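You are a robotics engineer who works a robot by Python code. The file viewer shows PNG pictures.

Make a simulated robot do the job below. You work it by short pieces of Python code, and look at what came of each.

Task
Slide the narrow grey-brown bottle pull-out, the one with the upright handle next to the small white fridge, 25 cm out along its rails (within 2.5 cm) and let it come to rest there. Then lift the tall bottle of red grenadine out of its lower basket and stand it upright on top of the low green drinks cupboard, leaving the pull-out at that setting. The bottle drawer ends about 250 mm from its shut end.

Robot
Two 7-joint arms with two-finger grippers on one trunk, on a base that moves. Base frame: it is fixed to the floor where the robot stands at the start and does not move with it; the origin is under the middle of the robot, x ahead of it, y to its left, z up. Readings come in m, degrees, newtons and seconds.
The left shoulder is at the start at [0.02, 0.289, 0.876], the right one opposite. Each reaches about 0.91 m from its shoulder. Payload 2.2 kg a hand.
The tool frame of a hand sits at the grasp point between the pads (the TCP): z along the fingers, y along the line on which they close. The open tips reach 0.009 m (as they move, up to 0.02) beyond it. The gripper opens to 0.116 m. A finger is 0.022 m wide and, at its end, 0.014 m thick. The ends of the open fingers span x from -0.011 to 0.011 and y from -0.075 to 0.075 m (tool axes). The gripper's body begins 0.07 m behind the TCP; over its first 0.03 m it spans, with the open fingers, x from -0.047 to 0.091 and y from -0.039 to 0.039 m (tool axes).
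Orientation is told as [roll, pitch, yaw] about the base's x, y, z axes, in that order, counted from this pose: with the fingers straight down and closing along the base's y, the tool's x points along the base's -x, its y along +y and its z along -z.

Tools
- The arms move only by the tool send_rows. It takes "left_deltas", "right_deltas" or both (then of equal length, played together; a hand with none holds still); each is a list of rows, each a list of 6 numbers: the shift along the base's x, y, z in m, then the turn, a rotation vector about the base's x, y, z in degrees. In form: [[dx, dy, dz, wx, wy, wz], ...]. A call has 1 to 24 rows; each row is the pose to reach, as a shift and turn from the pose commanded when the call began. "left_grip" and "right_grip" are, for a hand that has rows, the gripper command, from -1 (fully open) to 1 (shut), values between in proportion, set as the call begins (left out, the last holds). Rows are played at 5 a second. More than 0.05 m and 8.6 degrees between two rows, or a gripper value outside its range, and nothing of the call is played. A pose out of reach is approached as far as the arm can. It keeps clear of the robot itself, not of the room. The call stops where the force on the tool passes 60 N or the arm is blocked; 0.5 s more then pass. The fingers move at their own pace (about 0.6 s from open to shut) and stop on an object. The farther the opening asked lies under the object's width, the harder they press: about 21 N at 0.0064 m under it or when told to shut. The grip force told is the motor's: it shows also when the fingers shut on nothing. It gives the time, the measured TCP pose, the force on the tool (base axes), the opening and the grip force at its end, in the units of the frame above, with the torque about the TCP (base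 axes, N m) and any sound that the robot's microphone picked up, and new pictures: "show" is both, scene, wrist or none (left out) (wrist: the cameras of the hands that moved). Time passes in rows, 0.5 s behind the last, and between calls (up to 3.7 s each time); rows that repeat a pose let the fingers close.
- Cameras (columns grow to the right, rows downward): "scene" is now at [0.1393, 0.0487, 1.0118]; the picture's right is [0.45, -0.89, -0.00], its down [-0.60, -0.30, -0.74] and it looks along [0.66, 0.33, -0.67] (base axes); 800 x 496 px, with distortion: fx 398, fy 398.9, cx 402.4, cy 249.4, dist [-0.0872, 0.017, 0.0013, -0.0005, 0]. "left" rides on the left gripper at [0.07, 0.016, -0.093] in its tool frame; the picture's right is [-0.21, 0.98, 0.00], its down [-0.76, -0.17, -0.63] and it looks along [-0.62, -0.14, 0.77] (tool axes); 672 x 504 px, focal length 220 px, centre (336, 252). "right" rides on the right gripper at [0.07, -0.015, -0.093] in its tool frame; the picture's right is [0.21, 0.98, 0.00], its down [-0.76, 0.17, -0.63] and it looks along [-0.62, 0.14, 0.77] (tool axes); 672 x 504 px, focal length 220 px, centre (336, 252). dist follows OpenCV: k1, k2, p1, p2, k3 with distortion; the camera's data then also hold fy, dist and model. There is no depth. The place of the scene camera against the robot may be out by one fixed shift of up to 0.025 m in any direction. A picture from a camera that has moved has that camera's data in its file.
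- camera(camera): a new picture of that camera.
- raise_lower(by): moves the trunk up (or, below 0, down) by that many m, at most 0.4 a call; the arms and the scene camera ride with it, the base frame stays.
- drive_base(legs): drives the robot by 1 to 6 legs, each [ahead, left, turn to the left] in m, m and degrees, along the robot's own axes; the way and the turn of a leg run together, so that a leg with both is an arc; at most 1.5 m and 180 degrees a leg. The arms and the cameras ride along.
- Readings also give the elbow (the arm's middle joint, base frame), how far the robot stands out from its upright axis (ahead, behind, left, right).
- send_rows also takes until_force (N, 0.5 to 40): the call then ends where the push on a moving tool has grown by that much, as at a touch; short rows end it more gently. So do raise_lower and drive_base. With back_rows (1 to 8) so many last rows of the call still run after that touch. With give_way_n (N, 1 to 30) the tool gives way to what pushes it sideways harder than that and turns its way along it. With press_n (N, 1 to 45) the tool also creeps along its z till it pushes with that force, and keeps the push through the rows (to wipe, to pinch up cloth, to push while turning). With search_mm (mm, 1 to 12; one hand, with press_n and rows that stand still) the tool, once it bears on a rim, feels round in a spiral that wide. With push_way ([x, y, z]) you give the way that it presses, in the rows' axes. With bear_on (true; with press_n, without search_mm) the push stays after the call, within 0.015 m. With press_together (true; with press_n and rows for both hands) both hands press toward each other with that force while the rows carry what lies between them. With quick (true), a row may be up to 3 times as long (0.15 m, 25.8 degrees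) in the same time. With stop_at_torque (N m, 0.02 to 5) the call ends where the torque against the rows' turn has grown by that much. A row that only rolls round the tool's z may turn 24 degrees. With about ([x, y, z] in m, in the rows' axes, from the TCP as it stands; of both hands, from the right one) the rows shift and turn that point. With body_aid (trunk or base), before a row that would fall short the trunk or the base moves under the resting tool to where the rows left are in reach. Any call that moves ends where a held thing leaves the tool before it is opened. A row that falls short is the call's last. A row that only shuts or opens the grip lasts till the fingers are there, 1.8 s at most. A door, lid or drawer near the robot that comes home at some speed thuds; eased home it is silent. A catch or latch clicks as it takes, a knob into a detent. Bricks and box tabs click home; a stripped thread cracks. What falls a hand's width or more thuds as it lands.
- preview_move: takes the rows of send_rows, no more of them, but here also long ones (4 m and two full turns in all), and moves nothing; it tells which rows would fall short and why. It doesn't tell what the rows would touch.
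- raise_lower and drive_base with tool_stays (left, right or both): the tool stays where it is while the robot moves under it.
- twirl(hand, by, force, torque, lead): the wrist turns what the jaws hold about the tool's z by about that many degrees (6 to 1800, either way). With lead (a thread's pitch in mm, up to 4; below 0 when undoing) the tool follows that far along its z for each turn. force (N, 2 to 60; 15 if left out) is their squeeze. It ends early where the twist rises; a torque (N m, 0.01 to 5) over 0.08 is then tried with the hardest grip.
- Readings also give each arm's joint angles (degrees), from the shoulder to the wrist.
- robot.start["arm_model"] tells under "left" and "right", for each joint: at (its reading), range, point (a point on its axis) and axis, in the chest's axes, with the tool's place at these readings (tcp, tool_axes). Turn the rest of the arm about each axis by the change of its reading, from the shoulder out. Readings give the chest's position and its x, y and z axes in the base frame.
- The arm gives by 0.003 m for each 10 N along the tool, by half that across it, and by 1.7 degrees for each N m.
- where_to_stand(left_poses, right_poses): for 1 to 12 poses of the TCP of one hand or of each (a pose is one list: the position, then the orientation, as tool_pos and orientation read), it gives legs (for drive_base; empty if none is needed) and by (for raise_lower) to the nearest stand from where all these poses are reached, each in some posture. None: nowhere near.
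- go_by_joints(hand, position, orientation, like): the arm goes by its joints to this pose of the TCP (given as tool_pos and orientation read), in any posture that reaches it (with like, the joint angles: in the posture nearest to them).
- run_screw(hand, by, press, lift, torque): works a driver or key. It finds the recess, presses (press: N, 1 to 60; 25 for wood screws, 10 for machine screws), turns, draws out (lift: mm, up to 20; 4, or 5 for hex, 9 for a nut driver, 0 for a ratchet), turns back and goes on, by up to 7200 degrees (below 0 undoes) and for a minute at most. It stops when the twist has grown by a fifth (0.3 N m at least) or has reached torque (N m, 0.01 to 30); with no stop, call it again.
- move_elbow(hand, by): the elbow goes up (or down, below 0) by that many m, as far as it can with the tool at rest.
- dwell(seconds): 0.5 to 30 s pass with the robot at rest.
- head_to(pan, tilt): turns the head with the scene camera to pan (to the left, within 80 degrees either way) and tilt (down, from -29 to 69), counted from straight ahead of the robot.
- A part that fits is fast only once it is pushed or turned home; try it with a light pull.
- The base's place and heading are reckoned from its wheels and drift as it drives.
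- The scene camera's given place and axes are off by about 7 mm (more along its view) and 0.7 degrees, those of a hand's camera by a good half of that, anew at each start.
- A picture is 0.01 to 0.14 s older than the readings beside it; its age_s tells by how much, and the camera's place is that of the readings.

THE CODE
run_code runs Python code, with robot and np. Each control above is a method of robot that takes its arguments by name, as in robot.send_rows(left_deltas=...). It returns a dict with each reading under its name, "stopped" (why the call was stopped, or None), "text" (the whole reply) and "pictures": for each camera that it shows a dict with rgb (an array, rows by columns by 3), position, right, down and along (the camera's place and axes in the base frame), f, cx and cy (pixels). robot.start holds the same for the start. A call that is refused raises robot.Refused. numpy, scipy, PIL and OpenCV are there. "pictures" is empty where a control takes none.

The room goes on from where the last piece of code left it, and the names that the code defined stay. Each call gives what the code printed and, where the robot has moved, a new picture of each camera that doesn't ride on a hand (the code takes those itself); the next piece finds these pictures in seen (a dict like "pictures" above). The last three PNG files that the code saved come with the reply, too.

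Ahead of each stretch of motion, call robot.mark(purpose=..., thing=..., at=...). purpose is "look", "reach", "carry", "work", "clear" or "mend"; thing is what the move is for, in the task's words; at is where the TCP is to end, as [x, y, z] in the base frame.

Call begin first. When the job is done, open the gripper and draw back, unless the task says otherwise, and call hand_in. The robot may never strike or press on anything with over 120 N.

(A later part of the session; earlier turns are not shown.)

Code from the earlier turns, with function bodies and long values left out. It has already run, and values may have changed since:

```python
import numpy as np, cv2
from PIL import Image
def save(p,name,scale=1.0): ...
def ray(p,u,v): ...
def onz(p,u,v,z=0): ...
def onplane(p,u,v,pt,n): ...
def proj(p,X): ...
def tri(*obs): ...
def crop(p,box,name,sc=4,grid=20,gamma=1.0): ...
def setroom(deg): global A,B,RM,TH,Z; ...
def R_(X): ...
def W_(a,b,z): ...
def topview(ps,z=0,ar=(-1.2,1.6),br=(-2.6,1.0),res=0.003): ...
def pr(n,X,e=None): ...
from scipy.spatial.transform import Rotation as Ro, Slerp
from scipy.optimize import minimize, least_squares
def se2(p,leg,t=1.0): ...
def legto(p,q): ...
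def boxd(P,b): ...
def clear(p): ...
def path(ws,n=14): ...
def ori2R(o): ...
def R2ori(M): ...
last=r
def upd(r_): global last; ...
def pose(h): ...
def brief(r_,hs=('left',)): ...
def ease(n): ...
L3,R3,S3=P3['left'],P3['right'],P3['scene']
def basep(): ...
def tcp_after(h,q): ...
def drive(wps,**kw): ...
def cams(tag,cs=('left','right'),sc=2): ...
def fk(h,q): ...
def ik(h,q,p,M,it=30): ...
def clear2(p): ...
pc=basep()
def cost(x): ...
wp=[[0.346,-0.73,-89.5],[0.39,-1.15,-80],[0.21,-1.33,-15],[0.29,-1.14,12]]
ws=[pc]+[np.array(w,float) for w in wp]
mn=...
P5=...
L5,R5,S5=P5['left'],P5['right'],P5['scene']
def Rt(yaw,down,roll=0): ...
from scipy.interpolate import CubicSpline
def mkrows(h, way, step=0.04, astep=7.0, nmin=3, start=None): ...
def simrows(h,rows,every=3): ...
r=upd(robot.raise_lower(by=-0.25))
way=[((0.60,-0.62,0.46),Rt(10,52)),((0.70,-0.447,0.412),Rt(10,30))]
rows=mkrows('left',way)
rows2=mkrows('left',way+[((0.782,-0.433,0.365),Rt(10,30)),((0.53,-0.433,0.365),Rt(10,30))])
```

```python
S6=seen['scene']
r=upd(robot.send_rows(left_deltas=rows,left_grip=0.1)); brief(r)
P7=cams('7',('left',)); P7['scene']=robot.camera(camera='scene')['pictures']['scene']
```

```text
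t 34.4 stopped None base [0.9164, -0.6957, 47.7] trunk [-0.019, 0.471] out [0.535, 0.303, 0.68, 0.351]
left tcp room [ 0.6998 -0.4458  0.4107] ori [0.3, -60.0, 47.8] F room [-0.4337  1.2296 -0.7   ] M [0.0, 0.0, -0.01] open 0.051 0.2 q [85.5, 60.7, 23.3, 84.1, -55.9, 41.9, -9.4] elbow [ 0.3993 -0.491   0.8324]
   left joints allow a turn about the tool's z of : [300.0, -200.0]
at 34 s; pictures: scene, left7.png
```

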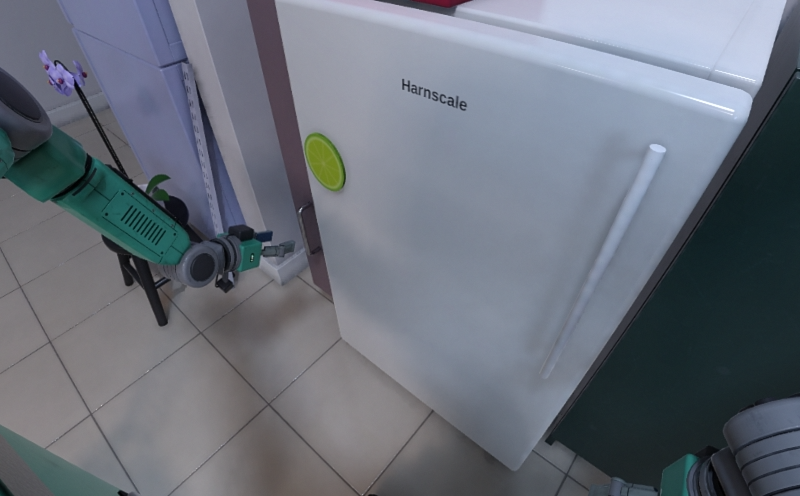

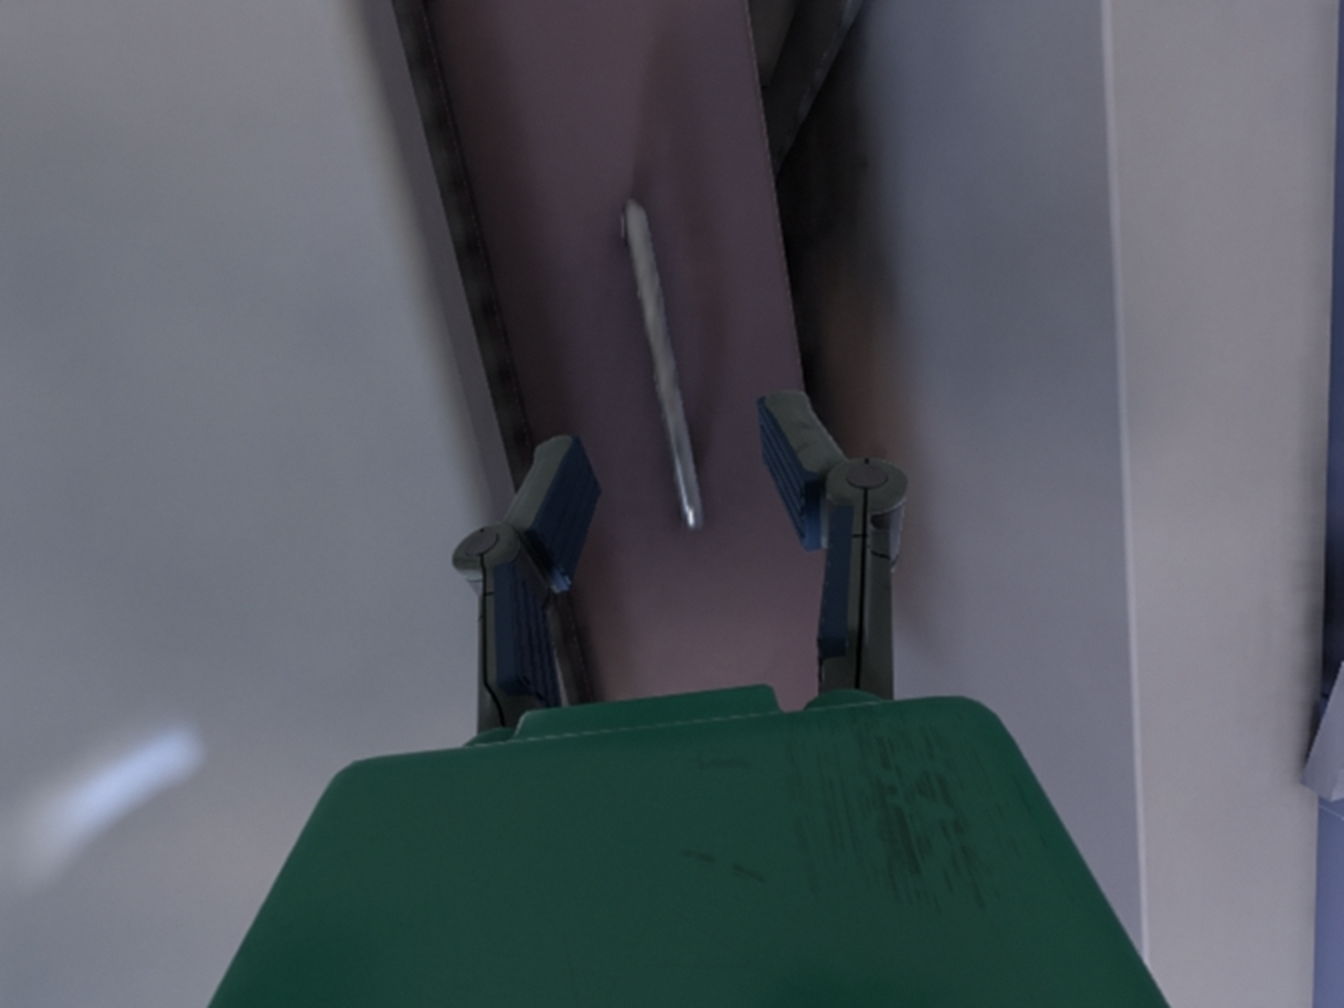

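```python
L7=P7['left'];S7=P7['scene']
pr('bot',*tri((L7,318,106),(L5,523,193.5))); pr('top',*tri((L7,346,259),(L5,563.3,219)))
for u,v in ((318,106),(331,178),(346,259),(401,190),(374,2),(215,2),(262,205)): print(R_(onplane(L7,u,v,A*0.781,A)),R_(onplane(L7,u,v,A*0.814,A)))
print(proj(S7,np.array(last['left_tool_pos'])),proj(S7,W_(0.781,-0.434,0.365)))
crop(S7,(220,180,350,300),'c1.png',8,gamma=0.8,grid=10)
```

```text
bot base [0.8845 0.1403 0.3005] room [ 0.7826 -0.4354  0.3005] [0.0019 0.0019]
top base [0.8835 0.1389 0.4338] room [ 0.7809 -0.4358  0.4338] [0.0014 0.0014]
[ 0.781  -0.4343  0.3028] [ 0.814  -0.4318  0.2874]
[ 0.781  -0.4347  0.3616] [ 0.814  -0.4323  0.3558]
[ 0.781  -0.4348  0.4348] [ 0.814  -0.4324  0.4412]
[ 0.781  -0.3748  0.3829] [ 0.814  -0.3625  0.3806]
[ 0.781  -0.3751  0.2349] [ 0.814  -0.3629  0.2082]
[ 0.781  -0.4975  0.2181] [ 0.814  -0.5054  0.1886]
[ 0.781  -0.4983  0.3732] [ 0.814  -0.5064  0.3694]
[[271.7135 247.729 ]] [[301.0125 240.3391]]
at 34 s; pictures: c1.png
```

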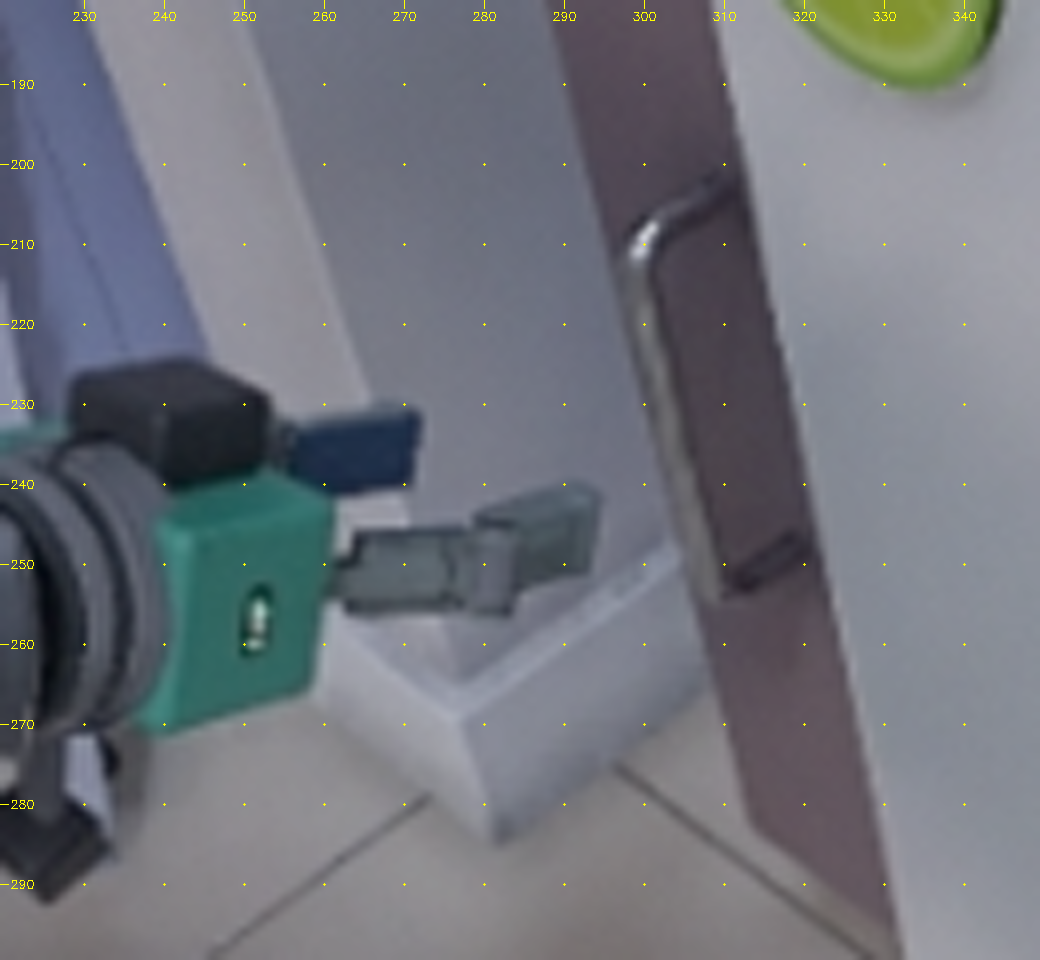

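```python
def fl(x): return [float(v) for v in x]
robot.mark(purpose='reach',thing='upright handle of the bottle pull-out',at=fl(W_(0.779,-0.4347,0.367)))
rows=mkrows('left',[((0.779,-0.4347,0.367),Rt(5,30))],step=0.025)
r=upd(robot.send_rows(left_deltas=rows)); brief(r)
if r['stopped'] is None and np.linalg.norm(r['left_contact_force'])<5:
    r=upd(robot.send_rows(left_deltas=[[0]*6],left_grip=1)); brief(r)
P8=cams('8',('left',)); P8['scene']=robot.camera(camera='scene')['pictures']['scene']
crop(P8['scene'],(220,180,350,300),'c1.png',8,gamma=0.8,grid=10)
```

```text
t 36.8 stopped None base [0.9165, -0.6957, 47.7] trunk [-0.019, 0.471] out [0.616, 0.303, 0.659, 0.351]
left tcp room [ 0.777  -0.4338  0.3669] ori [-0.6, -59.9, 43.6] F room [1.353  0.5911 0.2   ] M [-0.02, -0.03, -0.03] open 0.051 0.1 q [72.8, 46.4, 26.7, 58.1, -66.9, 38.6, 14.1] elbow [ 0.4644 -0.5411  0.7687]
   left joints allow a turn about the tool's z of : [280.0, -160.0]
t 37.7 stopped None base [0.9165, -0.6957, 47.7] trunk [-0.019, 0.471] out [0.614, 0.303, 0.658, 0.352]
left tcp room [ 0.7784 -0.4364  0.3673] ori [-0.7, -60.2, 43.5] F room [ 1.4648 -4.4525 -0.5   ] M [-0.05, -0.04, -0.05] open 0.0056 21.3 q [72.7, 46.4, 26.7, 58.1, -67.0, 39.0, 14.1] elbow [ 0.4644 -0.5411  0.7687]
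   left_mean force : [1.05, -0.76, 0.11]
   right_mean force : [-0.07, 0.29, 0.03]
   left joints allow a turn about the tool's z of : [280.0, -160.0]
at 38 s; pictures: scene, left8.png, c1.png
```

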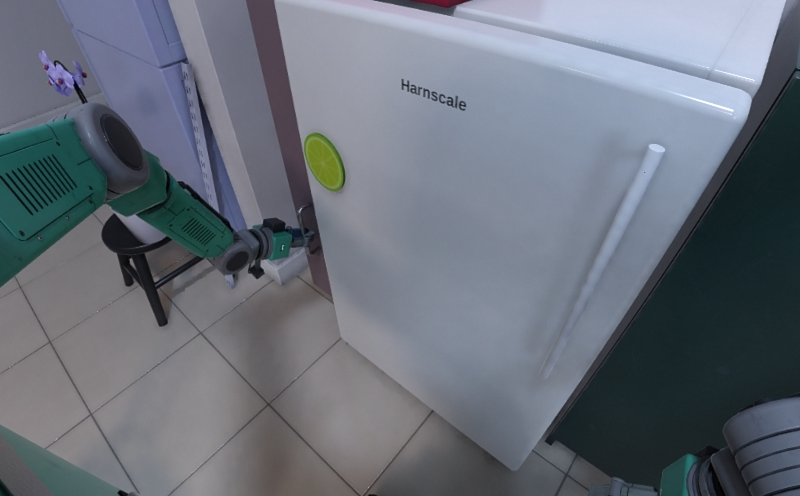

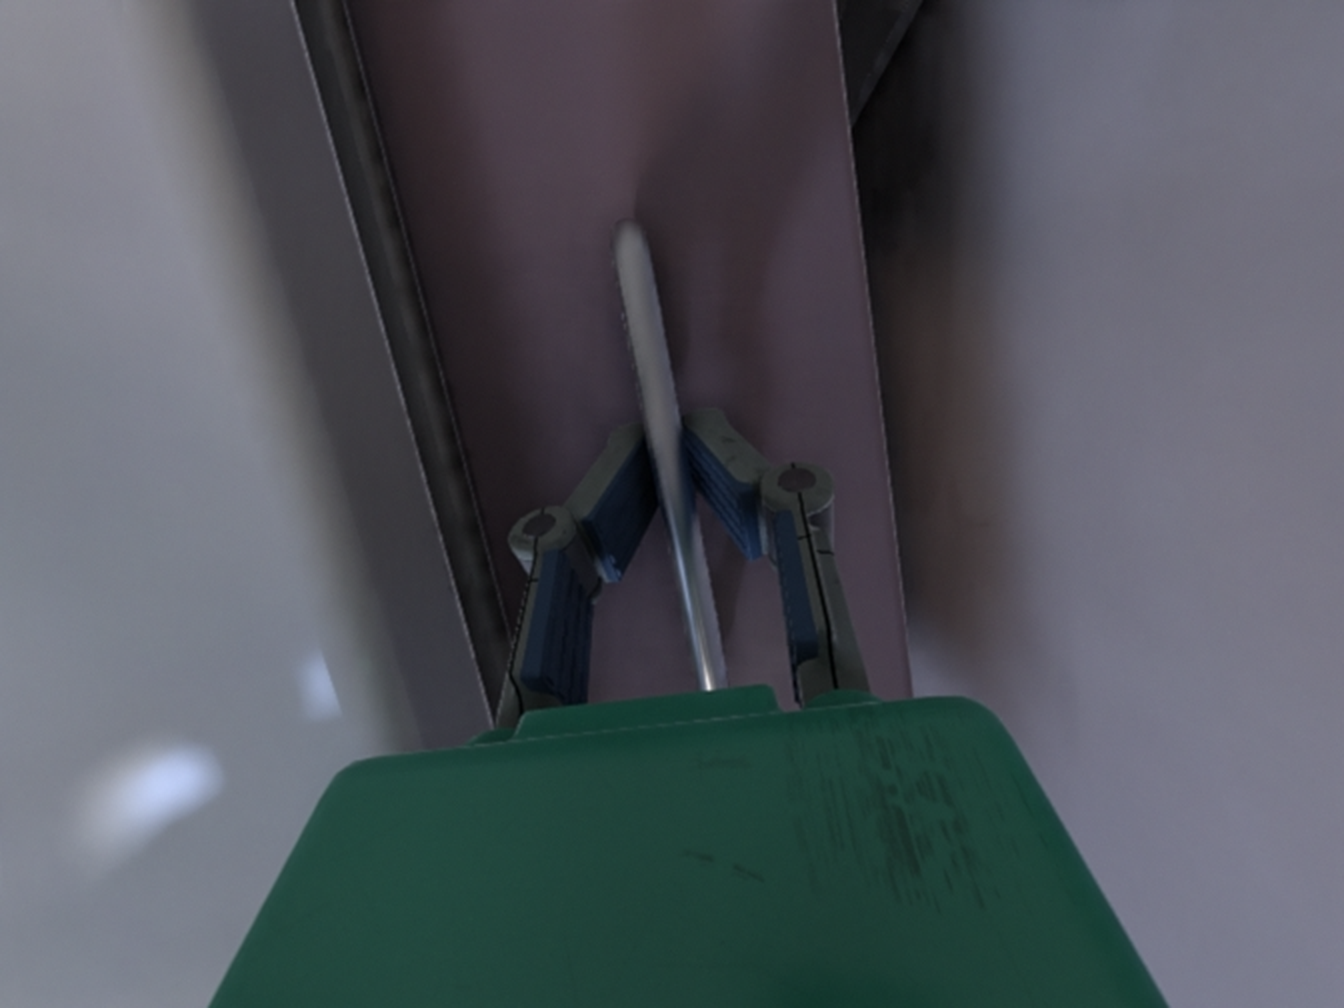

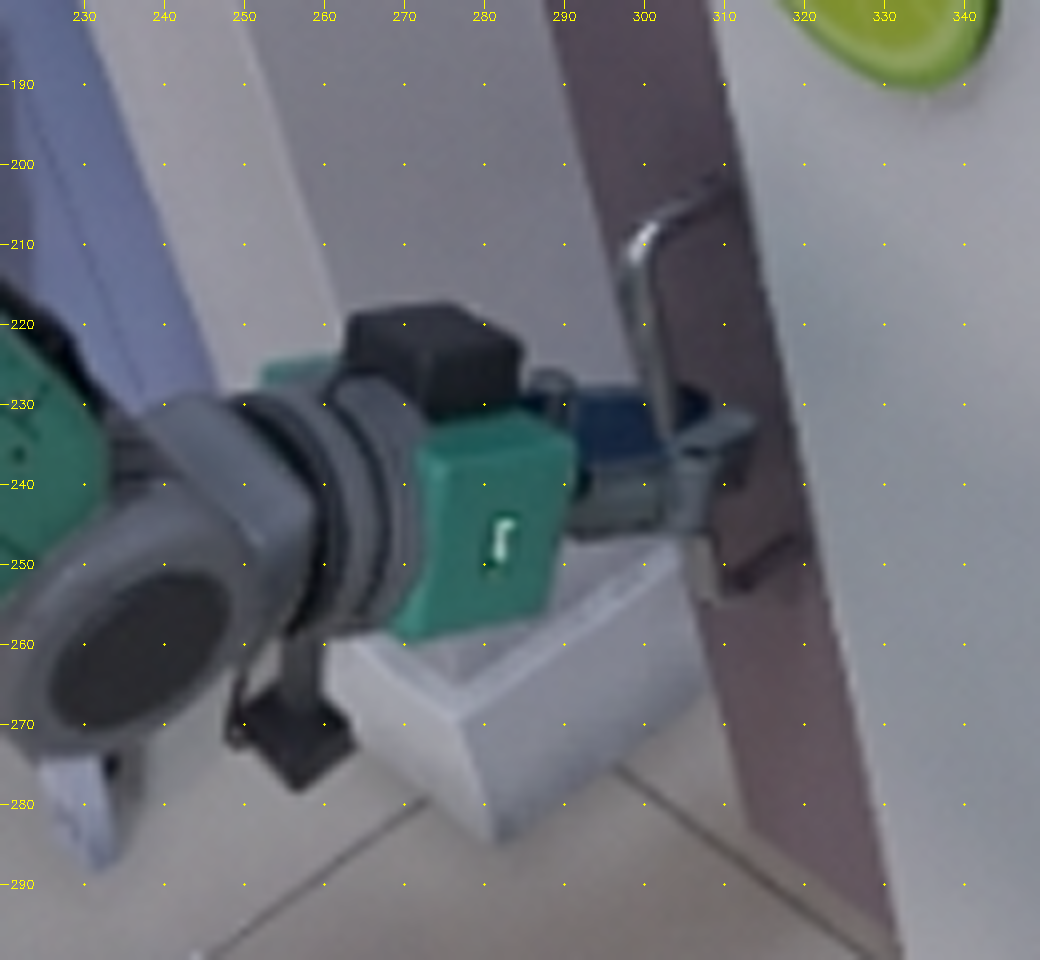

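```python
g0=R_(last['left_tool_pos'])
robot.mark(purpose='work',thing='bottle pull-out',at=fl(W_(g0[0]-0.253,g0[1],g0[2])))
rows=[fl(np.r_[(-A*0.253-B*0.001)*t,0,0,0]) for t in ease(20)]
r=upd(robot.send_rows(left_deltas=rows)); brief(r); print('moved',R_(r['left_tool_pos'])-g0)
P9=cams('9',('left',)); P9['scene']=robot.camera(camera='scene')['pictures']['scene']
crop(P9['scene'],(120,60,380,380),'c1.png',4,gamma=0.7,grid=20)
```

```text
t 42.1 stopped None base [0.9165, -0.6957, 47.7] trunk [-0.019, 0.471] out [0.424, 0.304, 0.719, 0.35]
left tcp room [ 0.5269 -0.4348  0.3671] ori [-0.2, -60.5, 43.2] F room [4.7038 2.9197 0.7   ] M [0.02, -0.06, -0.04] open 0.0055 21.0 q [73.0, 70.8, 19.2, 85.5, -75.3, 57.9, -2.2] elbow [ 0.3214 -0.4764  0.8113]
   left joints allow a turn about the tool's z of : [270.0, -170.0]
moved [-0.2515  0.0016 -0.0002]
at 42 s; pictures: scene, left9.png, c1.png
```

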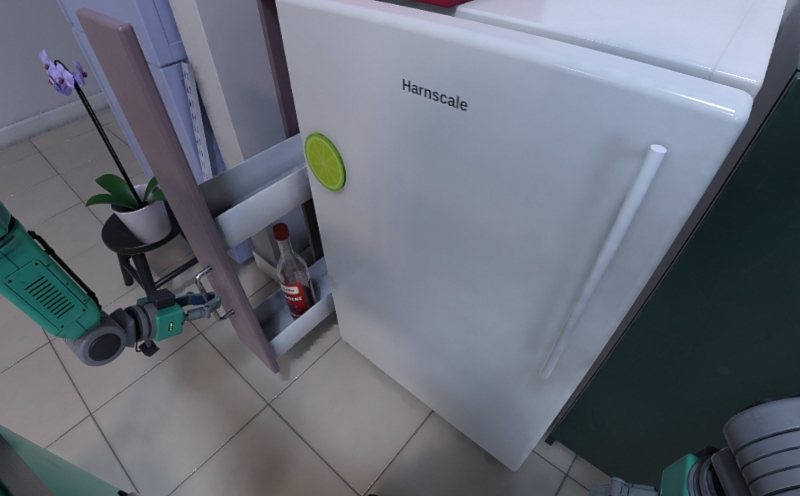

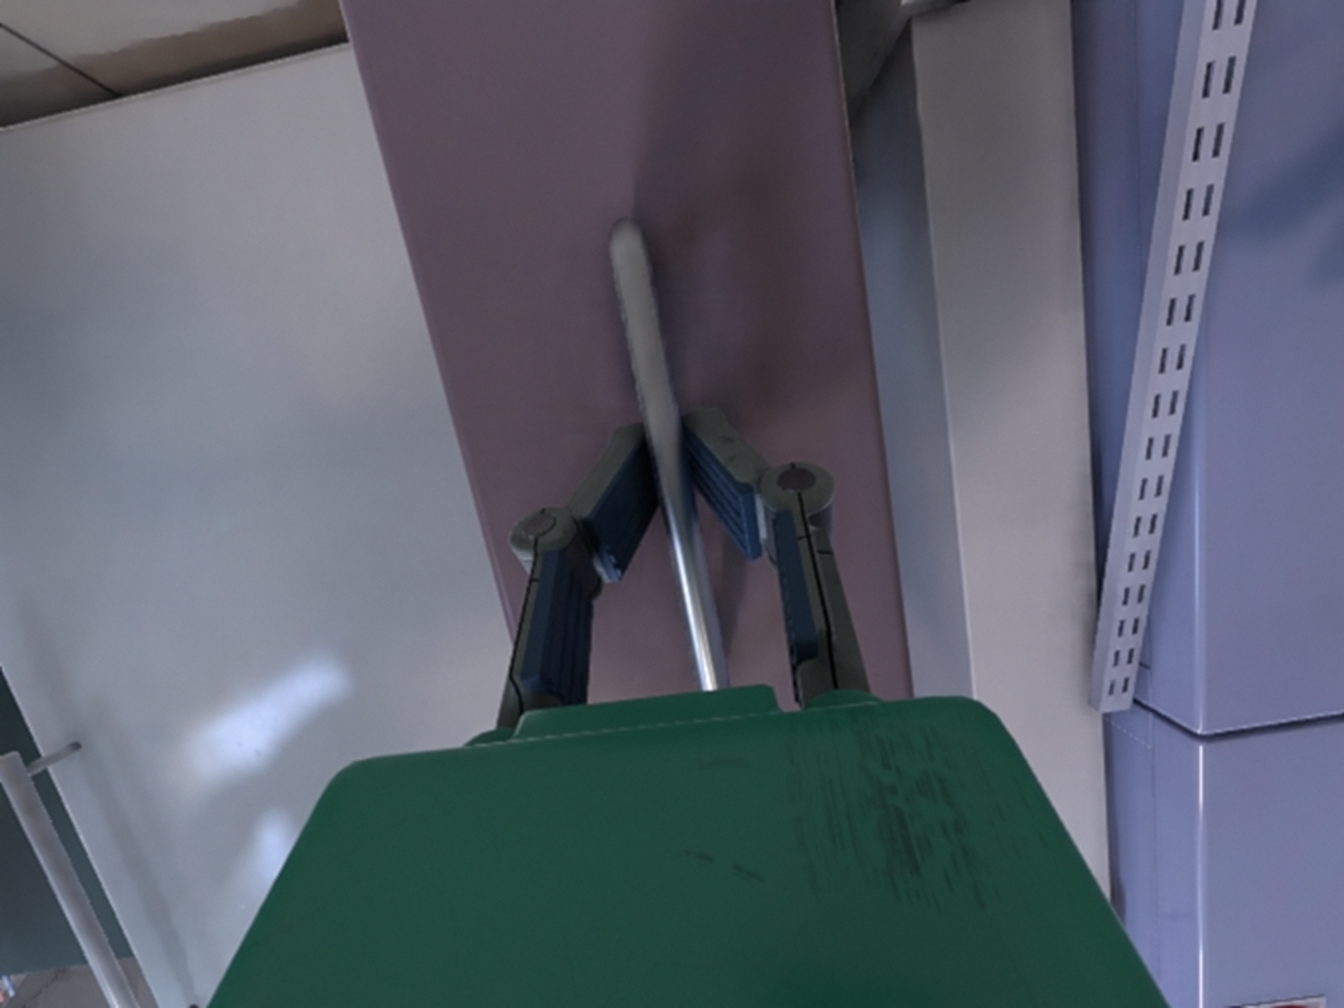

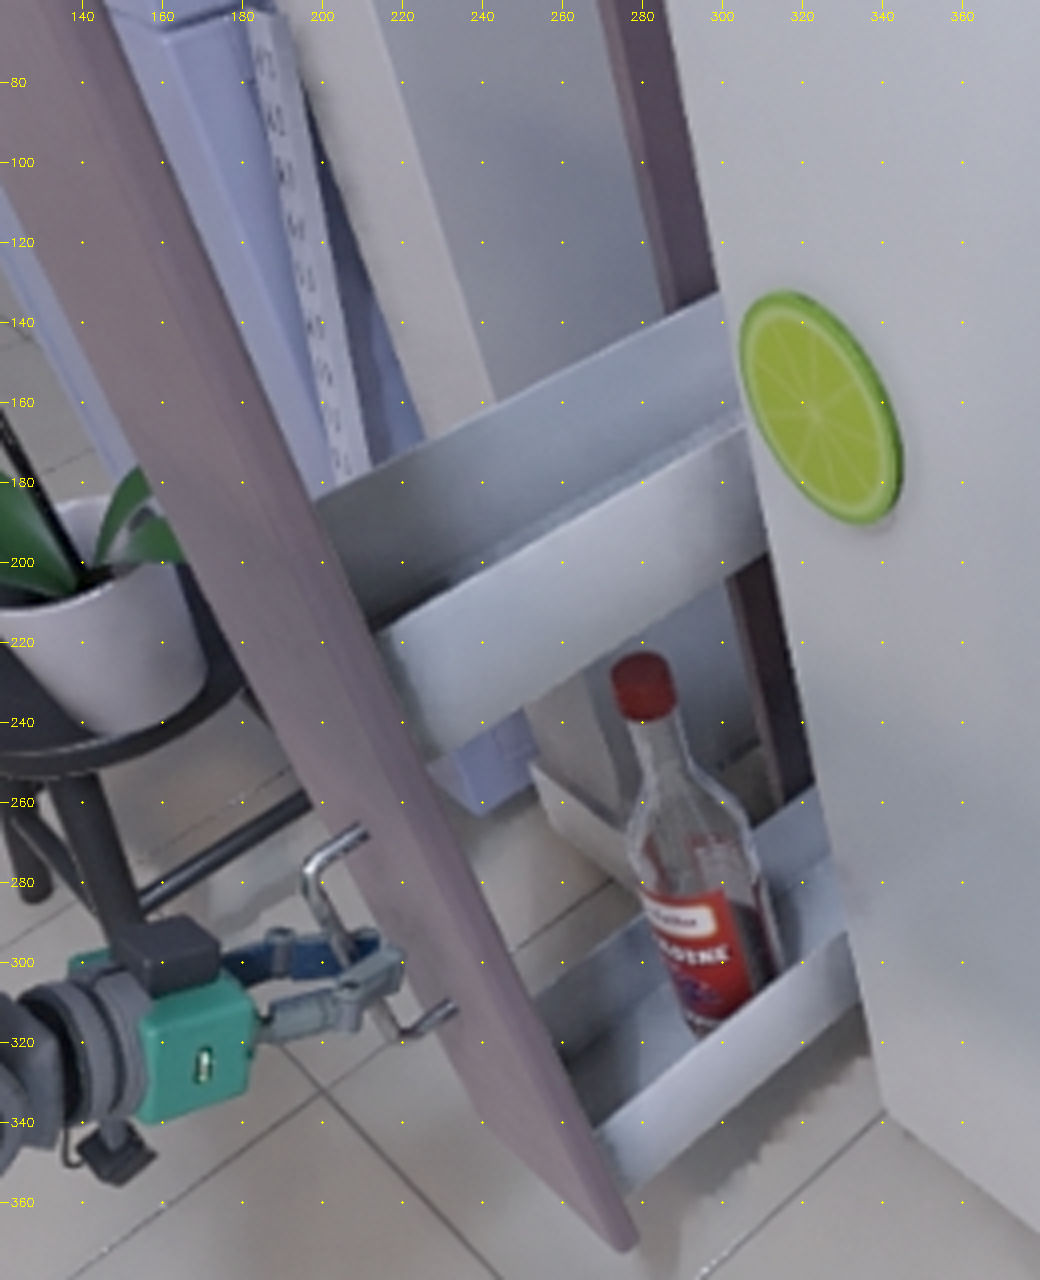

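```python
S9=P9['scene']
obs=[((0.7835,-0.4347,0.430),(300.3,208.8)),((0.7835,-0.4347,0.300),(309.8,252.7)),((0.532,-0.4347,0.430),(197.5,277)),((0.532,-0.4347,0.300),(220.5,317.5)),
     ((0.516,-0.499,0),(269,403.5)),((0.516,-0.168,0),(202.5,332.5)),((0.5625,-0.4347,0.435),(210,267)),((0.5625,-0.4347,0.295),(232.5,311.5)),((0.758,-1.055,0.058),(515,471))]
def adj(p,x):
    q=dict(p);M=Ro.from_rotvec(x[3:6]).as_matrix()
    q['position']=p['position']+x[:3]
    for k in ('right','down','along'): q[k]=M@p[k]
    return q
def f(x): return np.r_[np.concatenate([proj(adj(S9,x),W_(*X))[0]-uv for X,uv in obs]),x[:3]/0.015,x[3:]/0.012]
so=least_squares(f,np.zeros(6));print(so.x,so.fun.round(1));sx=so.x
Sc=adj(S9,sx)
for n,(u,v) in dict(captop=(279.5,226),capbot=(282,235.5),shoulder=(290,265),bL=(281.5,285),bR=(310,280),bL2=(291,313),bR2=(315,298)).items(): print(n,R_(onplane(Sc,u,v,B*-0.4347,B)))
for hw in (0.05,0.055):
    print(hw)
    for n,(u,v) in dict(up_far_top=(250,157.5),low_far_top=(260,303)).items(): print(n,R_(onplane(Sc,u,v,B*(-0.4347+hw),B)))
    for n,(u,v) in dict(up_near_top=(260,191.5),up_near_bot=(260,229),low_near_top=(300,316),low_near_bot=(305,335)).items(): print(n,R_(onplane(Sc,u,v,B*(-0.4347-hw),B)))
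crop(S9,(240,200,350,370),'c1.png',8,gamma=0.7,grid=10)
```

```text
[ 0.0045  0.0044 -0.0292  0.0024  0.0137  0.0136] [ 0.3  1.3  1.1 -0.7 -0.7  0.6 -0.3  0.7  0.   0.5 -0.9 -0.3  0.1 -0.5
  0.7 -0.9 -0.4 -0.7  0.3  0.3 -1.9  0.2  1.1  1.1]
captop [ 0.7246 -0.4347  0.4246]
capbot [ 0.7238 -0.4347  0.3978]
shoulder [ 0.7212 -0.4347  0.3062]
bL [ 0.6853 -0.4347  0.2673]
bR [ 0.7612 -0.4347  0.2169]
bL2 [ 0.6841 -0.4347  0.158 ]
bR2 [ 0.7614 -0.4347  0.1433]
0.05
up_far_top [ 0.7314 -0.3847  0.5694]
low_far_top [ 0.6387 -0.3847  0.2027]
up_near_top [ 0.6829 -0.4847  0.5631]
up_near_bot [ 0.6601 -0.4847  0.4904]
low_near_top [ 0.6812 -0.4847  0.1935]
low_near_bot [ 0.6775 -0.4847  0.1149]
0.055
up_far_top [ 0.7337 -0.3797  0.5662]
low_far_top [ 0.6404 -0.3797  0.1968]
up_near_top [ 0.6805 -0.4897  0.5668]
up_near_bot [ 0.658  -0.4897  0.4948]
low_near_top [ 0.6789 -0.4897  0.2006]
low_near_bot [ 0.6752 -0.4897  0.1227]
at 42 s; pictures: c1.png
```

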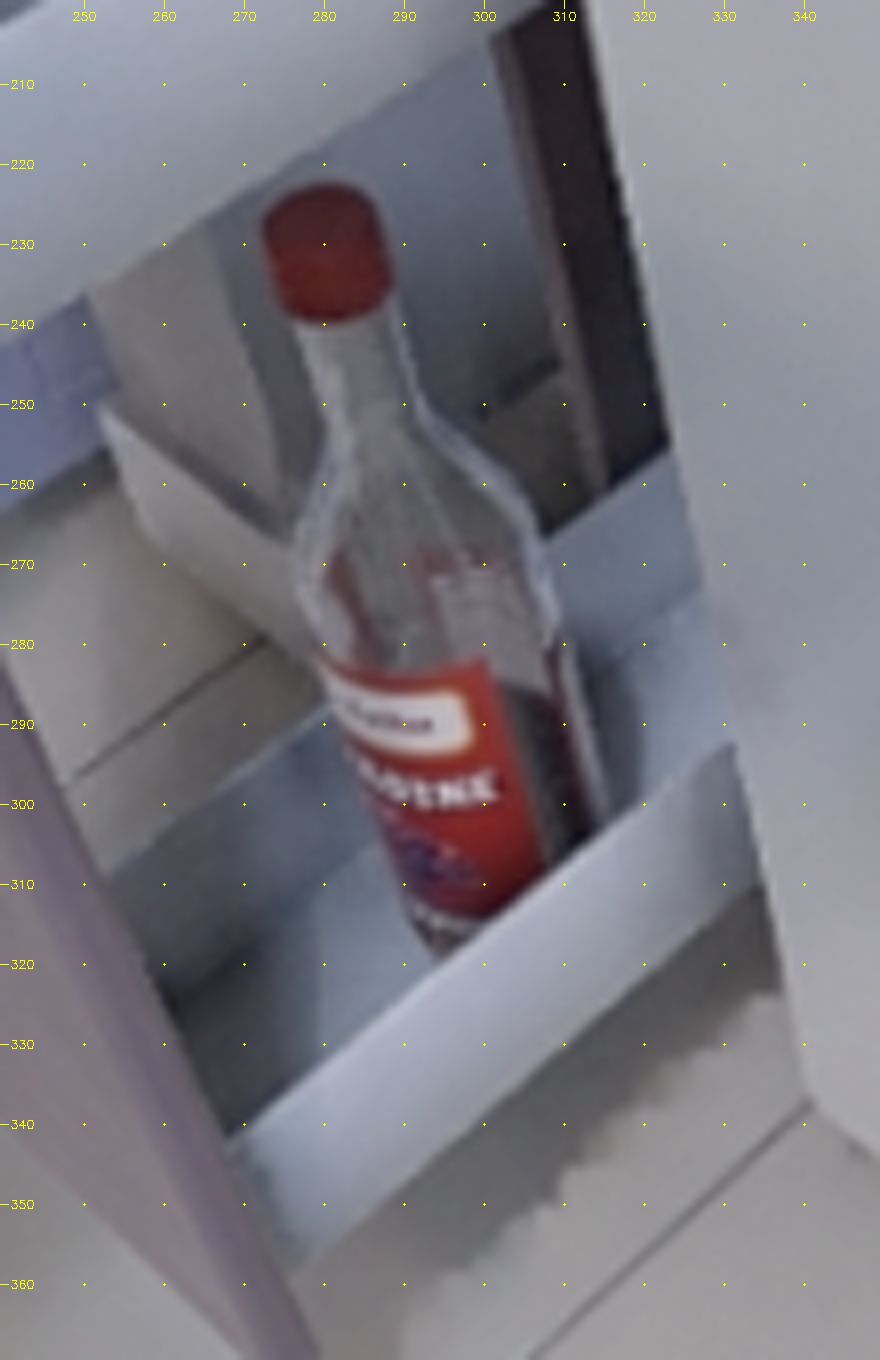

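```python
tc=dict(position=np.array([0.07,0.016,-0.093]),f=220.4,cx=336.,cy=252.)
p_,M_=pose('left');L9=P9['left']
tc['position']=M_.T@(L9['position']-p_)
for k in ('right','down','along'): tc[k]=M_.T@L9[k]
print(tc)
def toolview(p,x=0.011,res=0.0002):
    zz=np.arange(0.035,-0.085,-res);yy=np.arange(-0.095,0.095,res);Y,Zz=np.meshgrid(yy,zz)
    X=np.stack([np.full_like(Y,x),Y,Zz],-1)-tc['position'];d=X@tc['along']
    im=cv2.remap(p['rgb'],(X@tc['right']/d*220.4+336).astype(np.float32),(X@tc['down']/d*220.4+252).astype(np.float32),cv2.INTER_CUBIC)
    im=(255*(im/255.)**0.55).astype(np.uint8)
    for z in np.arange(-0.08,0.031,0.01):
        cv2.putText(im,'%d'%round(z*1000),(0,int((0.035-z)/res)+4),0,0.4,(255,255,0),1)
        for y in np.arange(-0.09,0.091,0.01):
            cv2.circle(im,(int((y+0.095)/res),int((0.035-z)/res)),1,(255,255,0),-1);cv2.putText(im,'%d'%round(y*1000),(int((y+0.095)/res)-10,12),0,0.4,(255,255,0),1)
    return im
for i,p in enumerate((L3,L7,L9)): Image.fromarray(toolview(p)).save('f%d.png'%i)
```

```text
{'position': array([ 0.0693,  0.0165, -0.0927]), 'f': 220.4, 'cx': 336.0, 'cy': 252.0, 'right': array([-0.2156,  0.9766,  0.0004]), 'down': array([-0.7576, -0.1671, -0.631 ]), 'along': array([-0.6161, -0.1363,  0.7758])}
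at 42 s; pictures: f0.png, f1.png, f2.png
```

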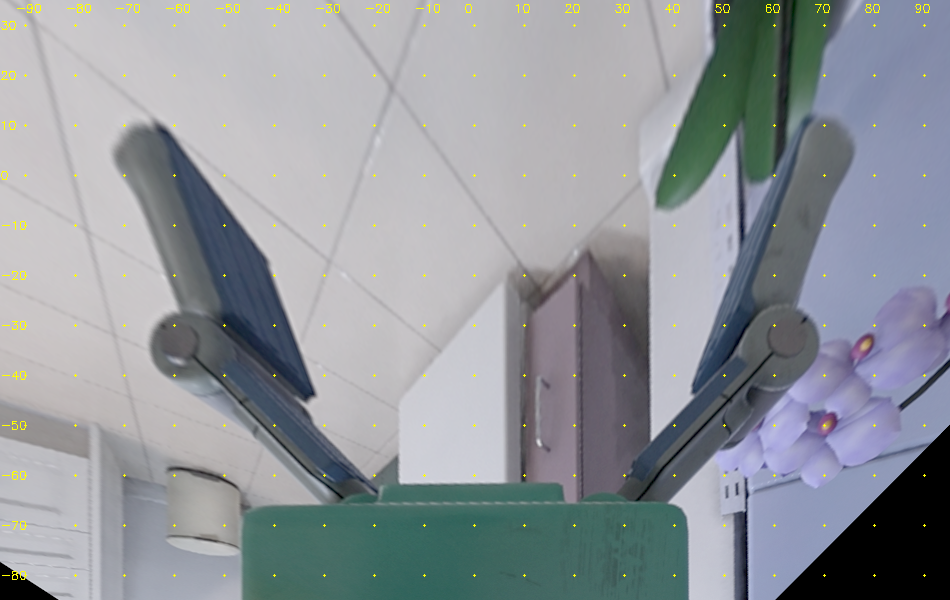

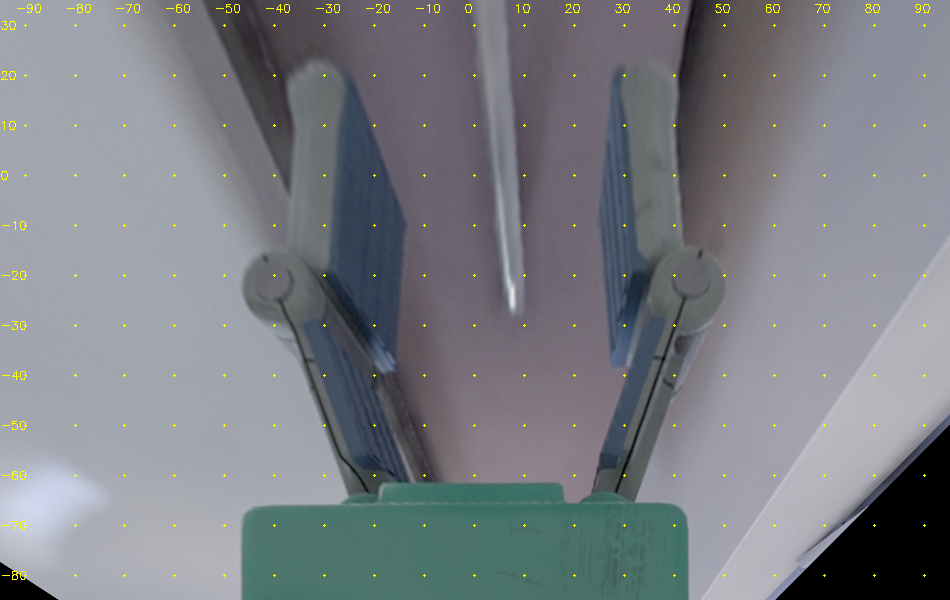

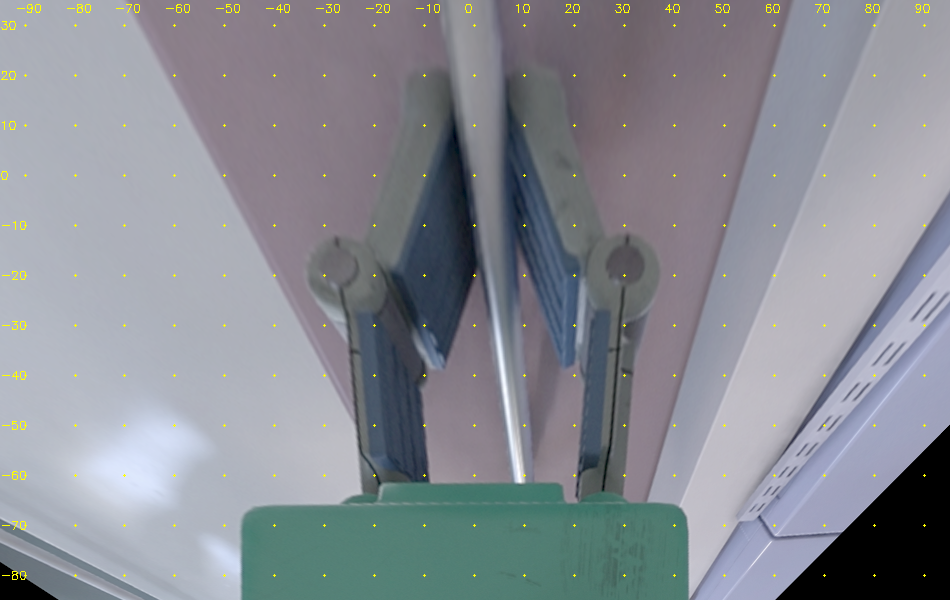

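```python
def handpts(op):
    ty=np.interp(op,[0.005,0.051,0.114],[0.016,0.040,0.075]);tz=np.interp(op,[0.005,0.051,0.114],[0.021,0.022,0.010])
    ky=np.interp(op,[0.005,0.051,0.114],[0.036,0.049,0.068]);kz=np.interp(op,[0.005,0.051,0.114],[-0.018,-0.022,-0.034])
    o={}
    for sgn,n in ((1,'fingerL'),(-1,'fingerR')):
        o[n]=[(x,sgn*(ty+(ky-ty)*t),tz+(kz-tz)*t) for t in np.linspace(0,1,6) for x in (-.011,.011)]+[(x,sgn*(ky+(0.034-ky)*t),kz+(-0.066-kz)*t) for t in np.linspace(0,1,6) for x in (-.011,.011)]+[(x,sgn*(ty-0.012),tz) for x in (-.011,.011)]
    o['body']=[(x,y,z) for x in (-0.047,0,0.03) for y in (-0.04,0,0.04) for z in np.arange(-0.07,-0.16,-0.012)]
    o['cam']=[(x,y,z) for x in (0.05,0.091) for y in (-0.005,0.039) for z in (-0.075,-0.12)]
    o['wrist']=[(0.05*np.cos(t),0.05*np.sin(t),z) for t in np.arange(0,6.28,0.5) for z in (-0.16,-0.19,-0.22,-0.25)]
    return {k:np.array(v) for k,v in o.items()}
bc=-0.4347
OB={'door':(0.5625,0.582,bc-0.073,bc+0.073,0.11,0.89),'handle':(0.525,0.563,bc-0.005,bc+0.005,0.29,0.44),'fridge':(0.757,1.4,-1.07,-0.517,0.05,0.89),
    'upper':(0.58,1.1,bc-0.055,bc+0.055,0.494,0.567),'near':(0.58,1.1,bc-0.055,bc-0.052,0.12,0.199),'far':(0.58,1.1,bc+0.052,bc+0.055,0.12,0.199),'carcass':(0.833,1.4,-0.52,-0.36,0,0.89),'frhandle':(0.72,0.76,-1.035,-1.015,0.5,0.86)}
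def bd3(P,b):
    d=np.maximum(np.array(b[0::2])-P,P-np.array(b[1::2]));return np.linalg.norm(np.maximum(d,0),axis=1)+np.minimum(d.max(1),0)
def chk(rows,parts,lim=0.035,start=None,skip=0):
    p0_,M0=pose('left') if start is None else start;best={}
    rr=np.array([[0]*6]+rows);rr=np.array([rr[i]+(rr[i+1]-rr[i])*t for i in range(skip,len(rows)) for t in (0.33,0.66,1)])
    for i,rw in enumerate(rr):
        p=p0_+rw[:3];M=Ro.from_rotvec(np.radians(rw[3:])).as_matrix()@M0
        for k,v in parts.items():
            Pn=(v@M.T+p)@RM.T
            for n,b in OB.items():
                d=bd3(Pn,b).min()
                if d<best.get((k,n),(lim,0))[0]: best[(k,n)]=(round(float(d),4),i//3+skip)
    return best
way=[((0.475,-0.443,0.385),Rt(9,30)),((0.465,-0.55,0.39),Rt(32,30)),((0.55,-0.63,0.38),Rt(52,27)),((0.635,-0.59,0.35),Rt(60,25))]
rows=mkrows('left',way);print(len(rows));simrows('left',rows);print(robot.preview_move(left_deltas=rows)['text']);print(chk(rows,handpts(0.098)))
st=(W_(*way[-1][0]),way[-1][1])
for yaw in (55,58,61):
    G=np.array([0.723,bc,0.268])+0.01*R_(Rt(yaw,25)[:,2])
    print(yaw,chk(mkrows('left',[(G,Rt(yaw,25))],start=st),handpts(0.098),start=st))
rows2=mkrows('left',way+[(G,Rt(60,25))]);simrows('left',rows2,30);print(len(rows2),robot.preview_move(left_deltas=rows2)['text'])
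```

```text
13
2 [ 0.464 -0.451  0.388] q [ 77.  81.  17.  97. -72.  59. -12.] elbow [ 0.265 -0.463  0.828] wrist [ 0.288 -0.488  0.492] 0.0
5 [ 0.463 -0.546  0.39 ] q [ 65.  70.  26. 116. -40.  83. -27.] elbow [ 0.322 -0.475  0.788] wrist [ 0.31  -0.639  0.494] 0.0
8 [ 0.54  -0.628  0.382] q [ 57.  50.  46. 115. -10. 103. -29.] elbow [ 0.416 -0.532  0.717] wrist [ 0.422 -0.77   0.477] 0.0
11 [ 0.624 -0.598  0.354] q [ 57.  43.  55.  97.   2.  96. -30.] elbow [ 0.449 -0.56   0.704] wrist [ 0.528 -0.759  0.443] 0.0
12 [ 0.635 -0.59   0.35 ] q [ 57.  43.  55.  94.   3.  95. -30.] elbow [ 0.453 -0.563  0.703] wrist [ 0.541 -0.753  0.438] 0.0
every row is in reach
{('fingerL', 'door'): (0.028, 0), ('fingerR', 'door'): (0.017, 0)}
55 {('fingerL', 'door'): (0.0213, 1), ('fingerR', 'fridge'): (0.0041, 4), ('body', 'fridge'): (0.0333, 6), ('wrist', 'door'): (0.024, 7), ('cam', 'near'): (0.0142, 7), ('body', 'door'): (0.0337, 7), ('cam', 'door'): (0.0347, 7)}
58 {('fingerL', 'door'): (0.0211, 1), ('fingerR', 'fridge'): (0.0047, 4), ('body', 'fridge'): (0.0316, 6), ('cam', 'near'): (0.0156, 7), ('wrist', 'door'): (0.031, 7)}
61 {('fingerL', 'door'): (0.0208, 1), ('fingerR', 'fridge'): (0.0045, 4), ('body', 'fridge'): (0.0296, 7), ('cam', 'near'): (0.018, 7)}
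17 [ 0.727 -0.427  0.264] q [ 48.  31.  57.  38.   5.  53. -30.] elbow [ 0.466 -0.628  0.642] wrist [ 0.633 -0.59   0.351] 0.0
18 every row is in reach
at 42 s; pictures: scene
```

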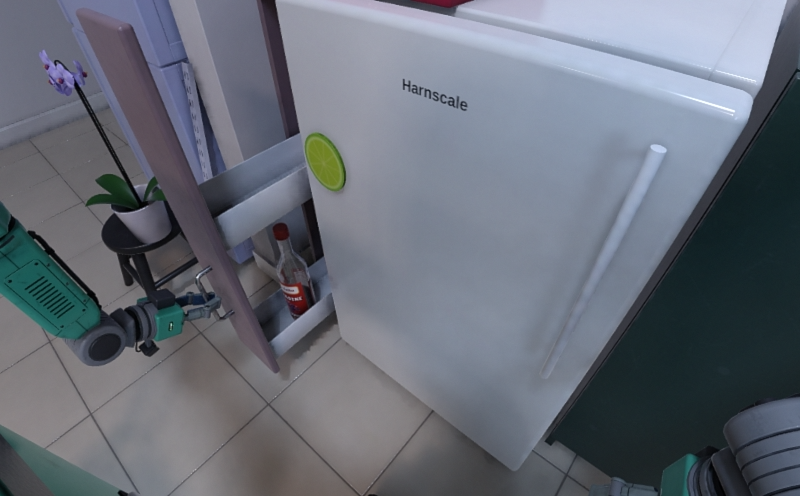

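```python
def gripcmd(op): return float(1-2*op/0.1145)
robot.mark(purpose='clear',thing='upright handle of the bottle pull-out',at=fl(W_(0.475,-0.443,0.385)))
r=upd(robot.send_rows(left_deltas=[[0]*6],left_grip=gripcmd(0.094))); brief(r)
if r['left_opening']>0.06:
    robot.mark(purpose='reach',thing='tall bottle of red grenadine',at=fl(W_(*way[-1][0])))
    rows=mkrows('left',way,step=0.035,astep=6)
    r=upd(robot.send_rows(left_deltas=rows)); brief(r)
P10=cams('10',('left',)); P10['scene']=robot.camera(camera='scene')['pictures']['scene']
crop(P10['scene'],(120,160,380,420),'c1.png',4,gamma=0.7,grid=20)
```

```text
t 44.5 stopped None base [0.9165, -0.6957, 47.7] trunk [-0.019, 0.471] out [0.424, 0.304, 0.718, 0.351]
left tcp room [ 0.529  -0.4371  0.3672] ori [-0.3, -60.2, 43.2] F room [ 0.2701 -0.4659 -0.5   ] M [0.02, 0.02, -0.01] open 0.0927 0.0 q [73.2, 70.6, 19.1, 85.6, -75.1, 57.5, -2.2] elbow [ 0.3259 -0.4756  0.81  ]
   left_mean force : [0.1, 0.25, 0.06]
   right_mean force : [0.07, -0.07, -0.16]
   left joints allow a turn about the tool's z of : [270.0, -170.0]
t 47.7 stopped None base [0.9165, -0.6957, 47.7] trunk [-0.019, 0.471] out [0.478, 0.302, 0.605, 0.352]
left tcp room [ 0.6302 -0.5888  0.35  ] ori [0.7, -64.9, 97.7] F room [0.1064 0.2978 0.2   ] M [0.02, 0.03, -0.01] open 0.0927 0.0 q [57.3, 43.3, 54.4, 95.6, 2.9, 95.1, -29.5] elbow [ 0.4534 -0.5632  0.7091]
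   left joints allow a turn about the tool's z of : [200.0, -250.0]
at 48 s; pictures: scene, left10.png, c1.png
```

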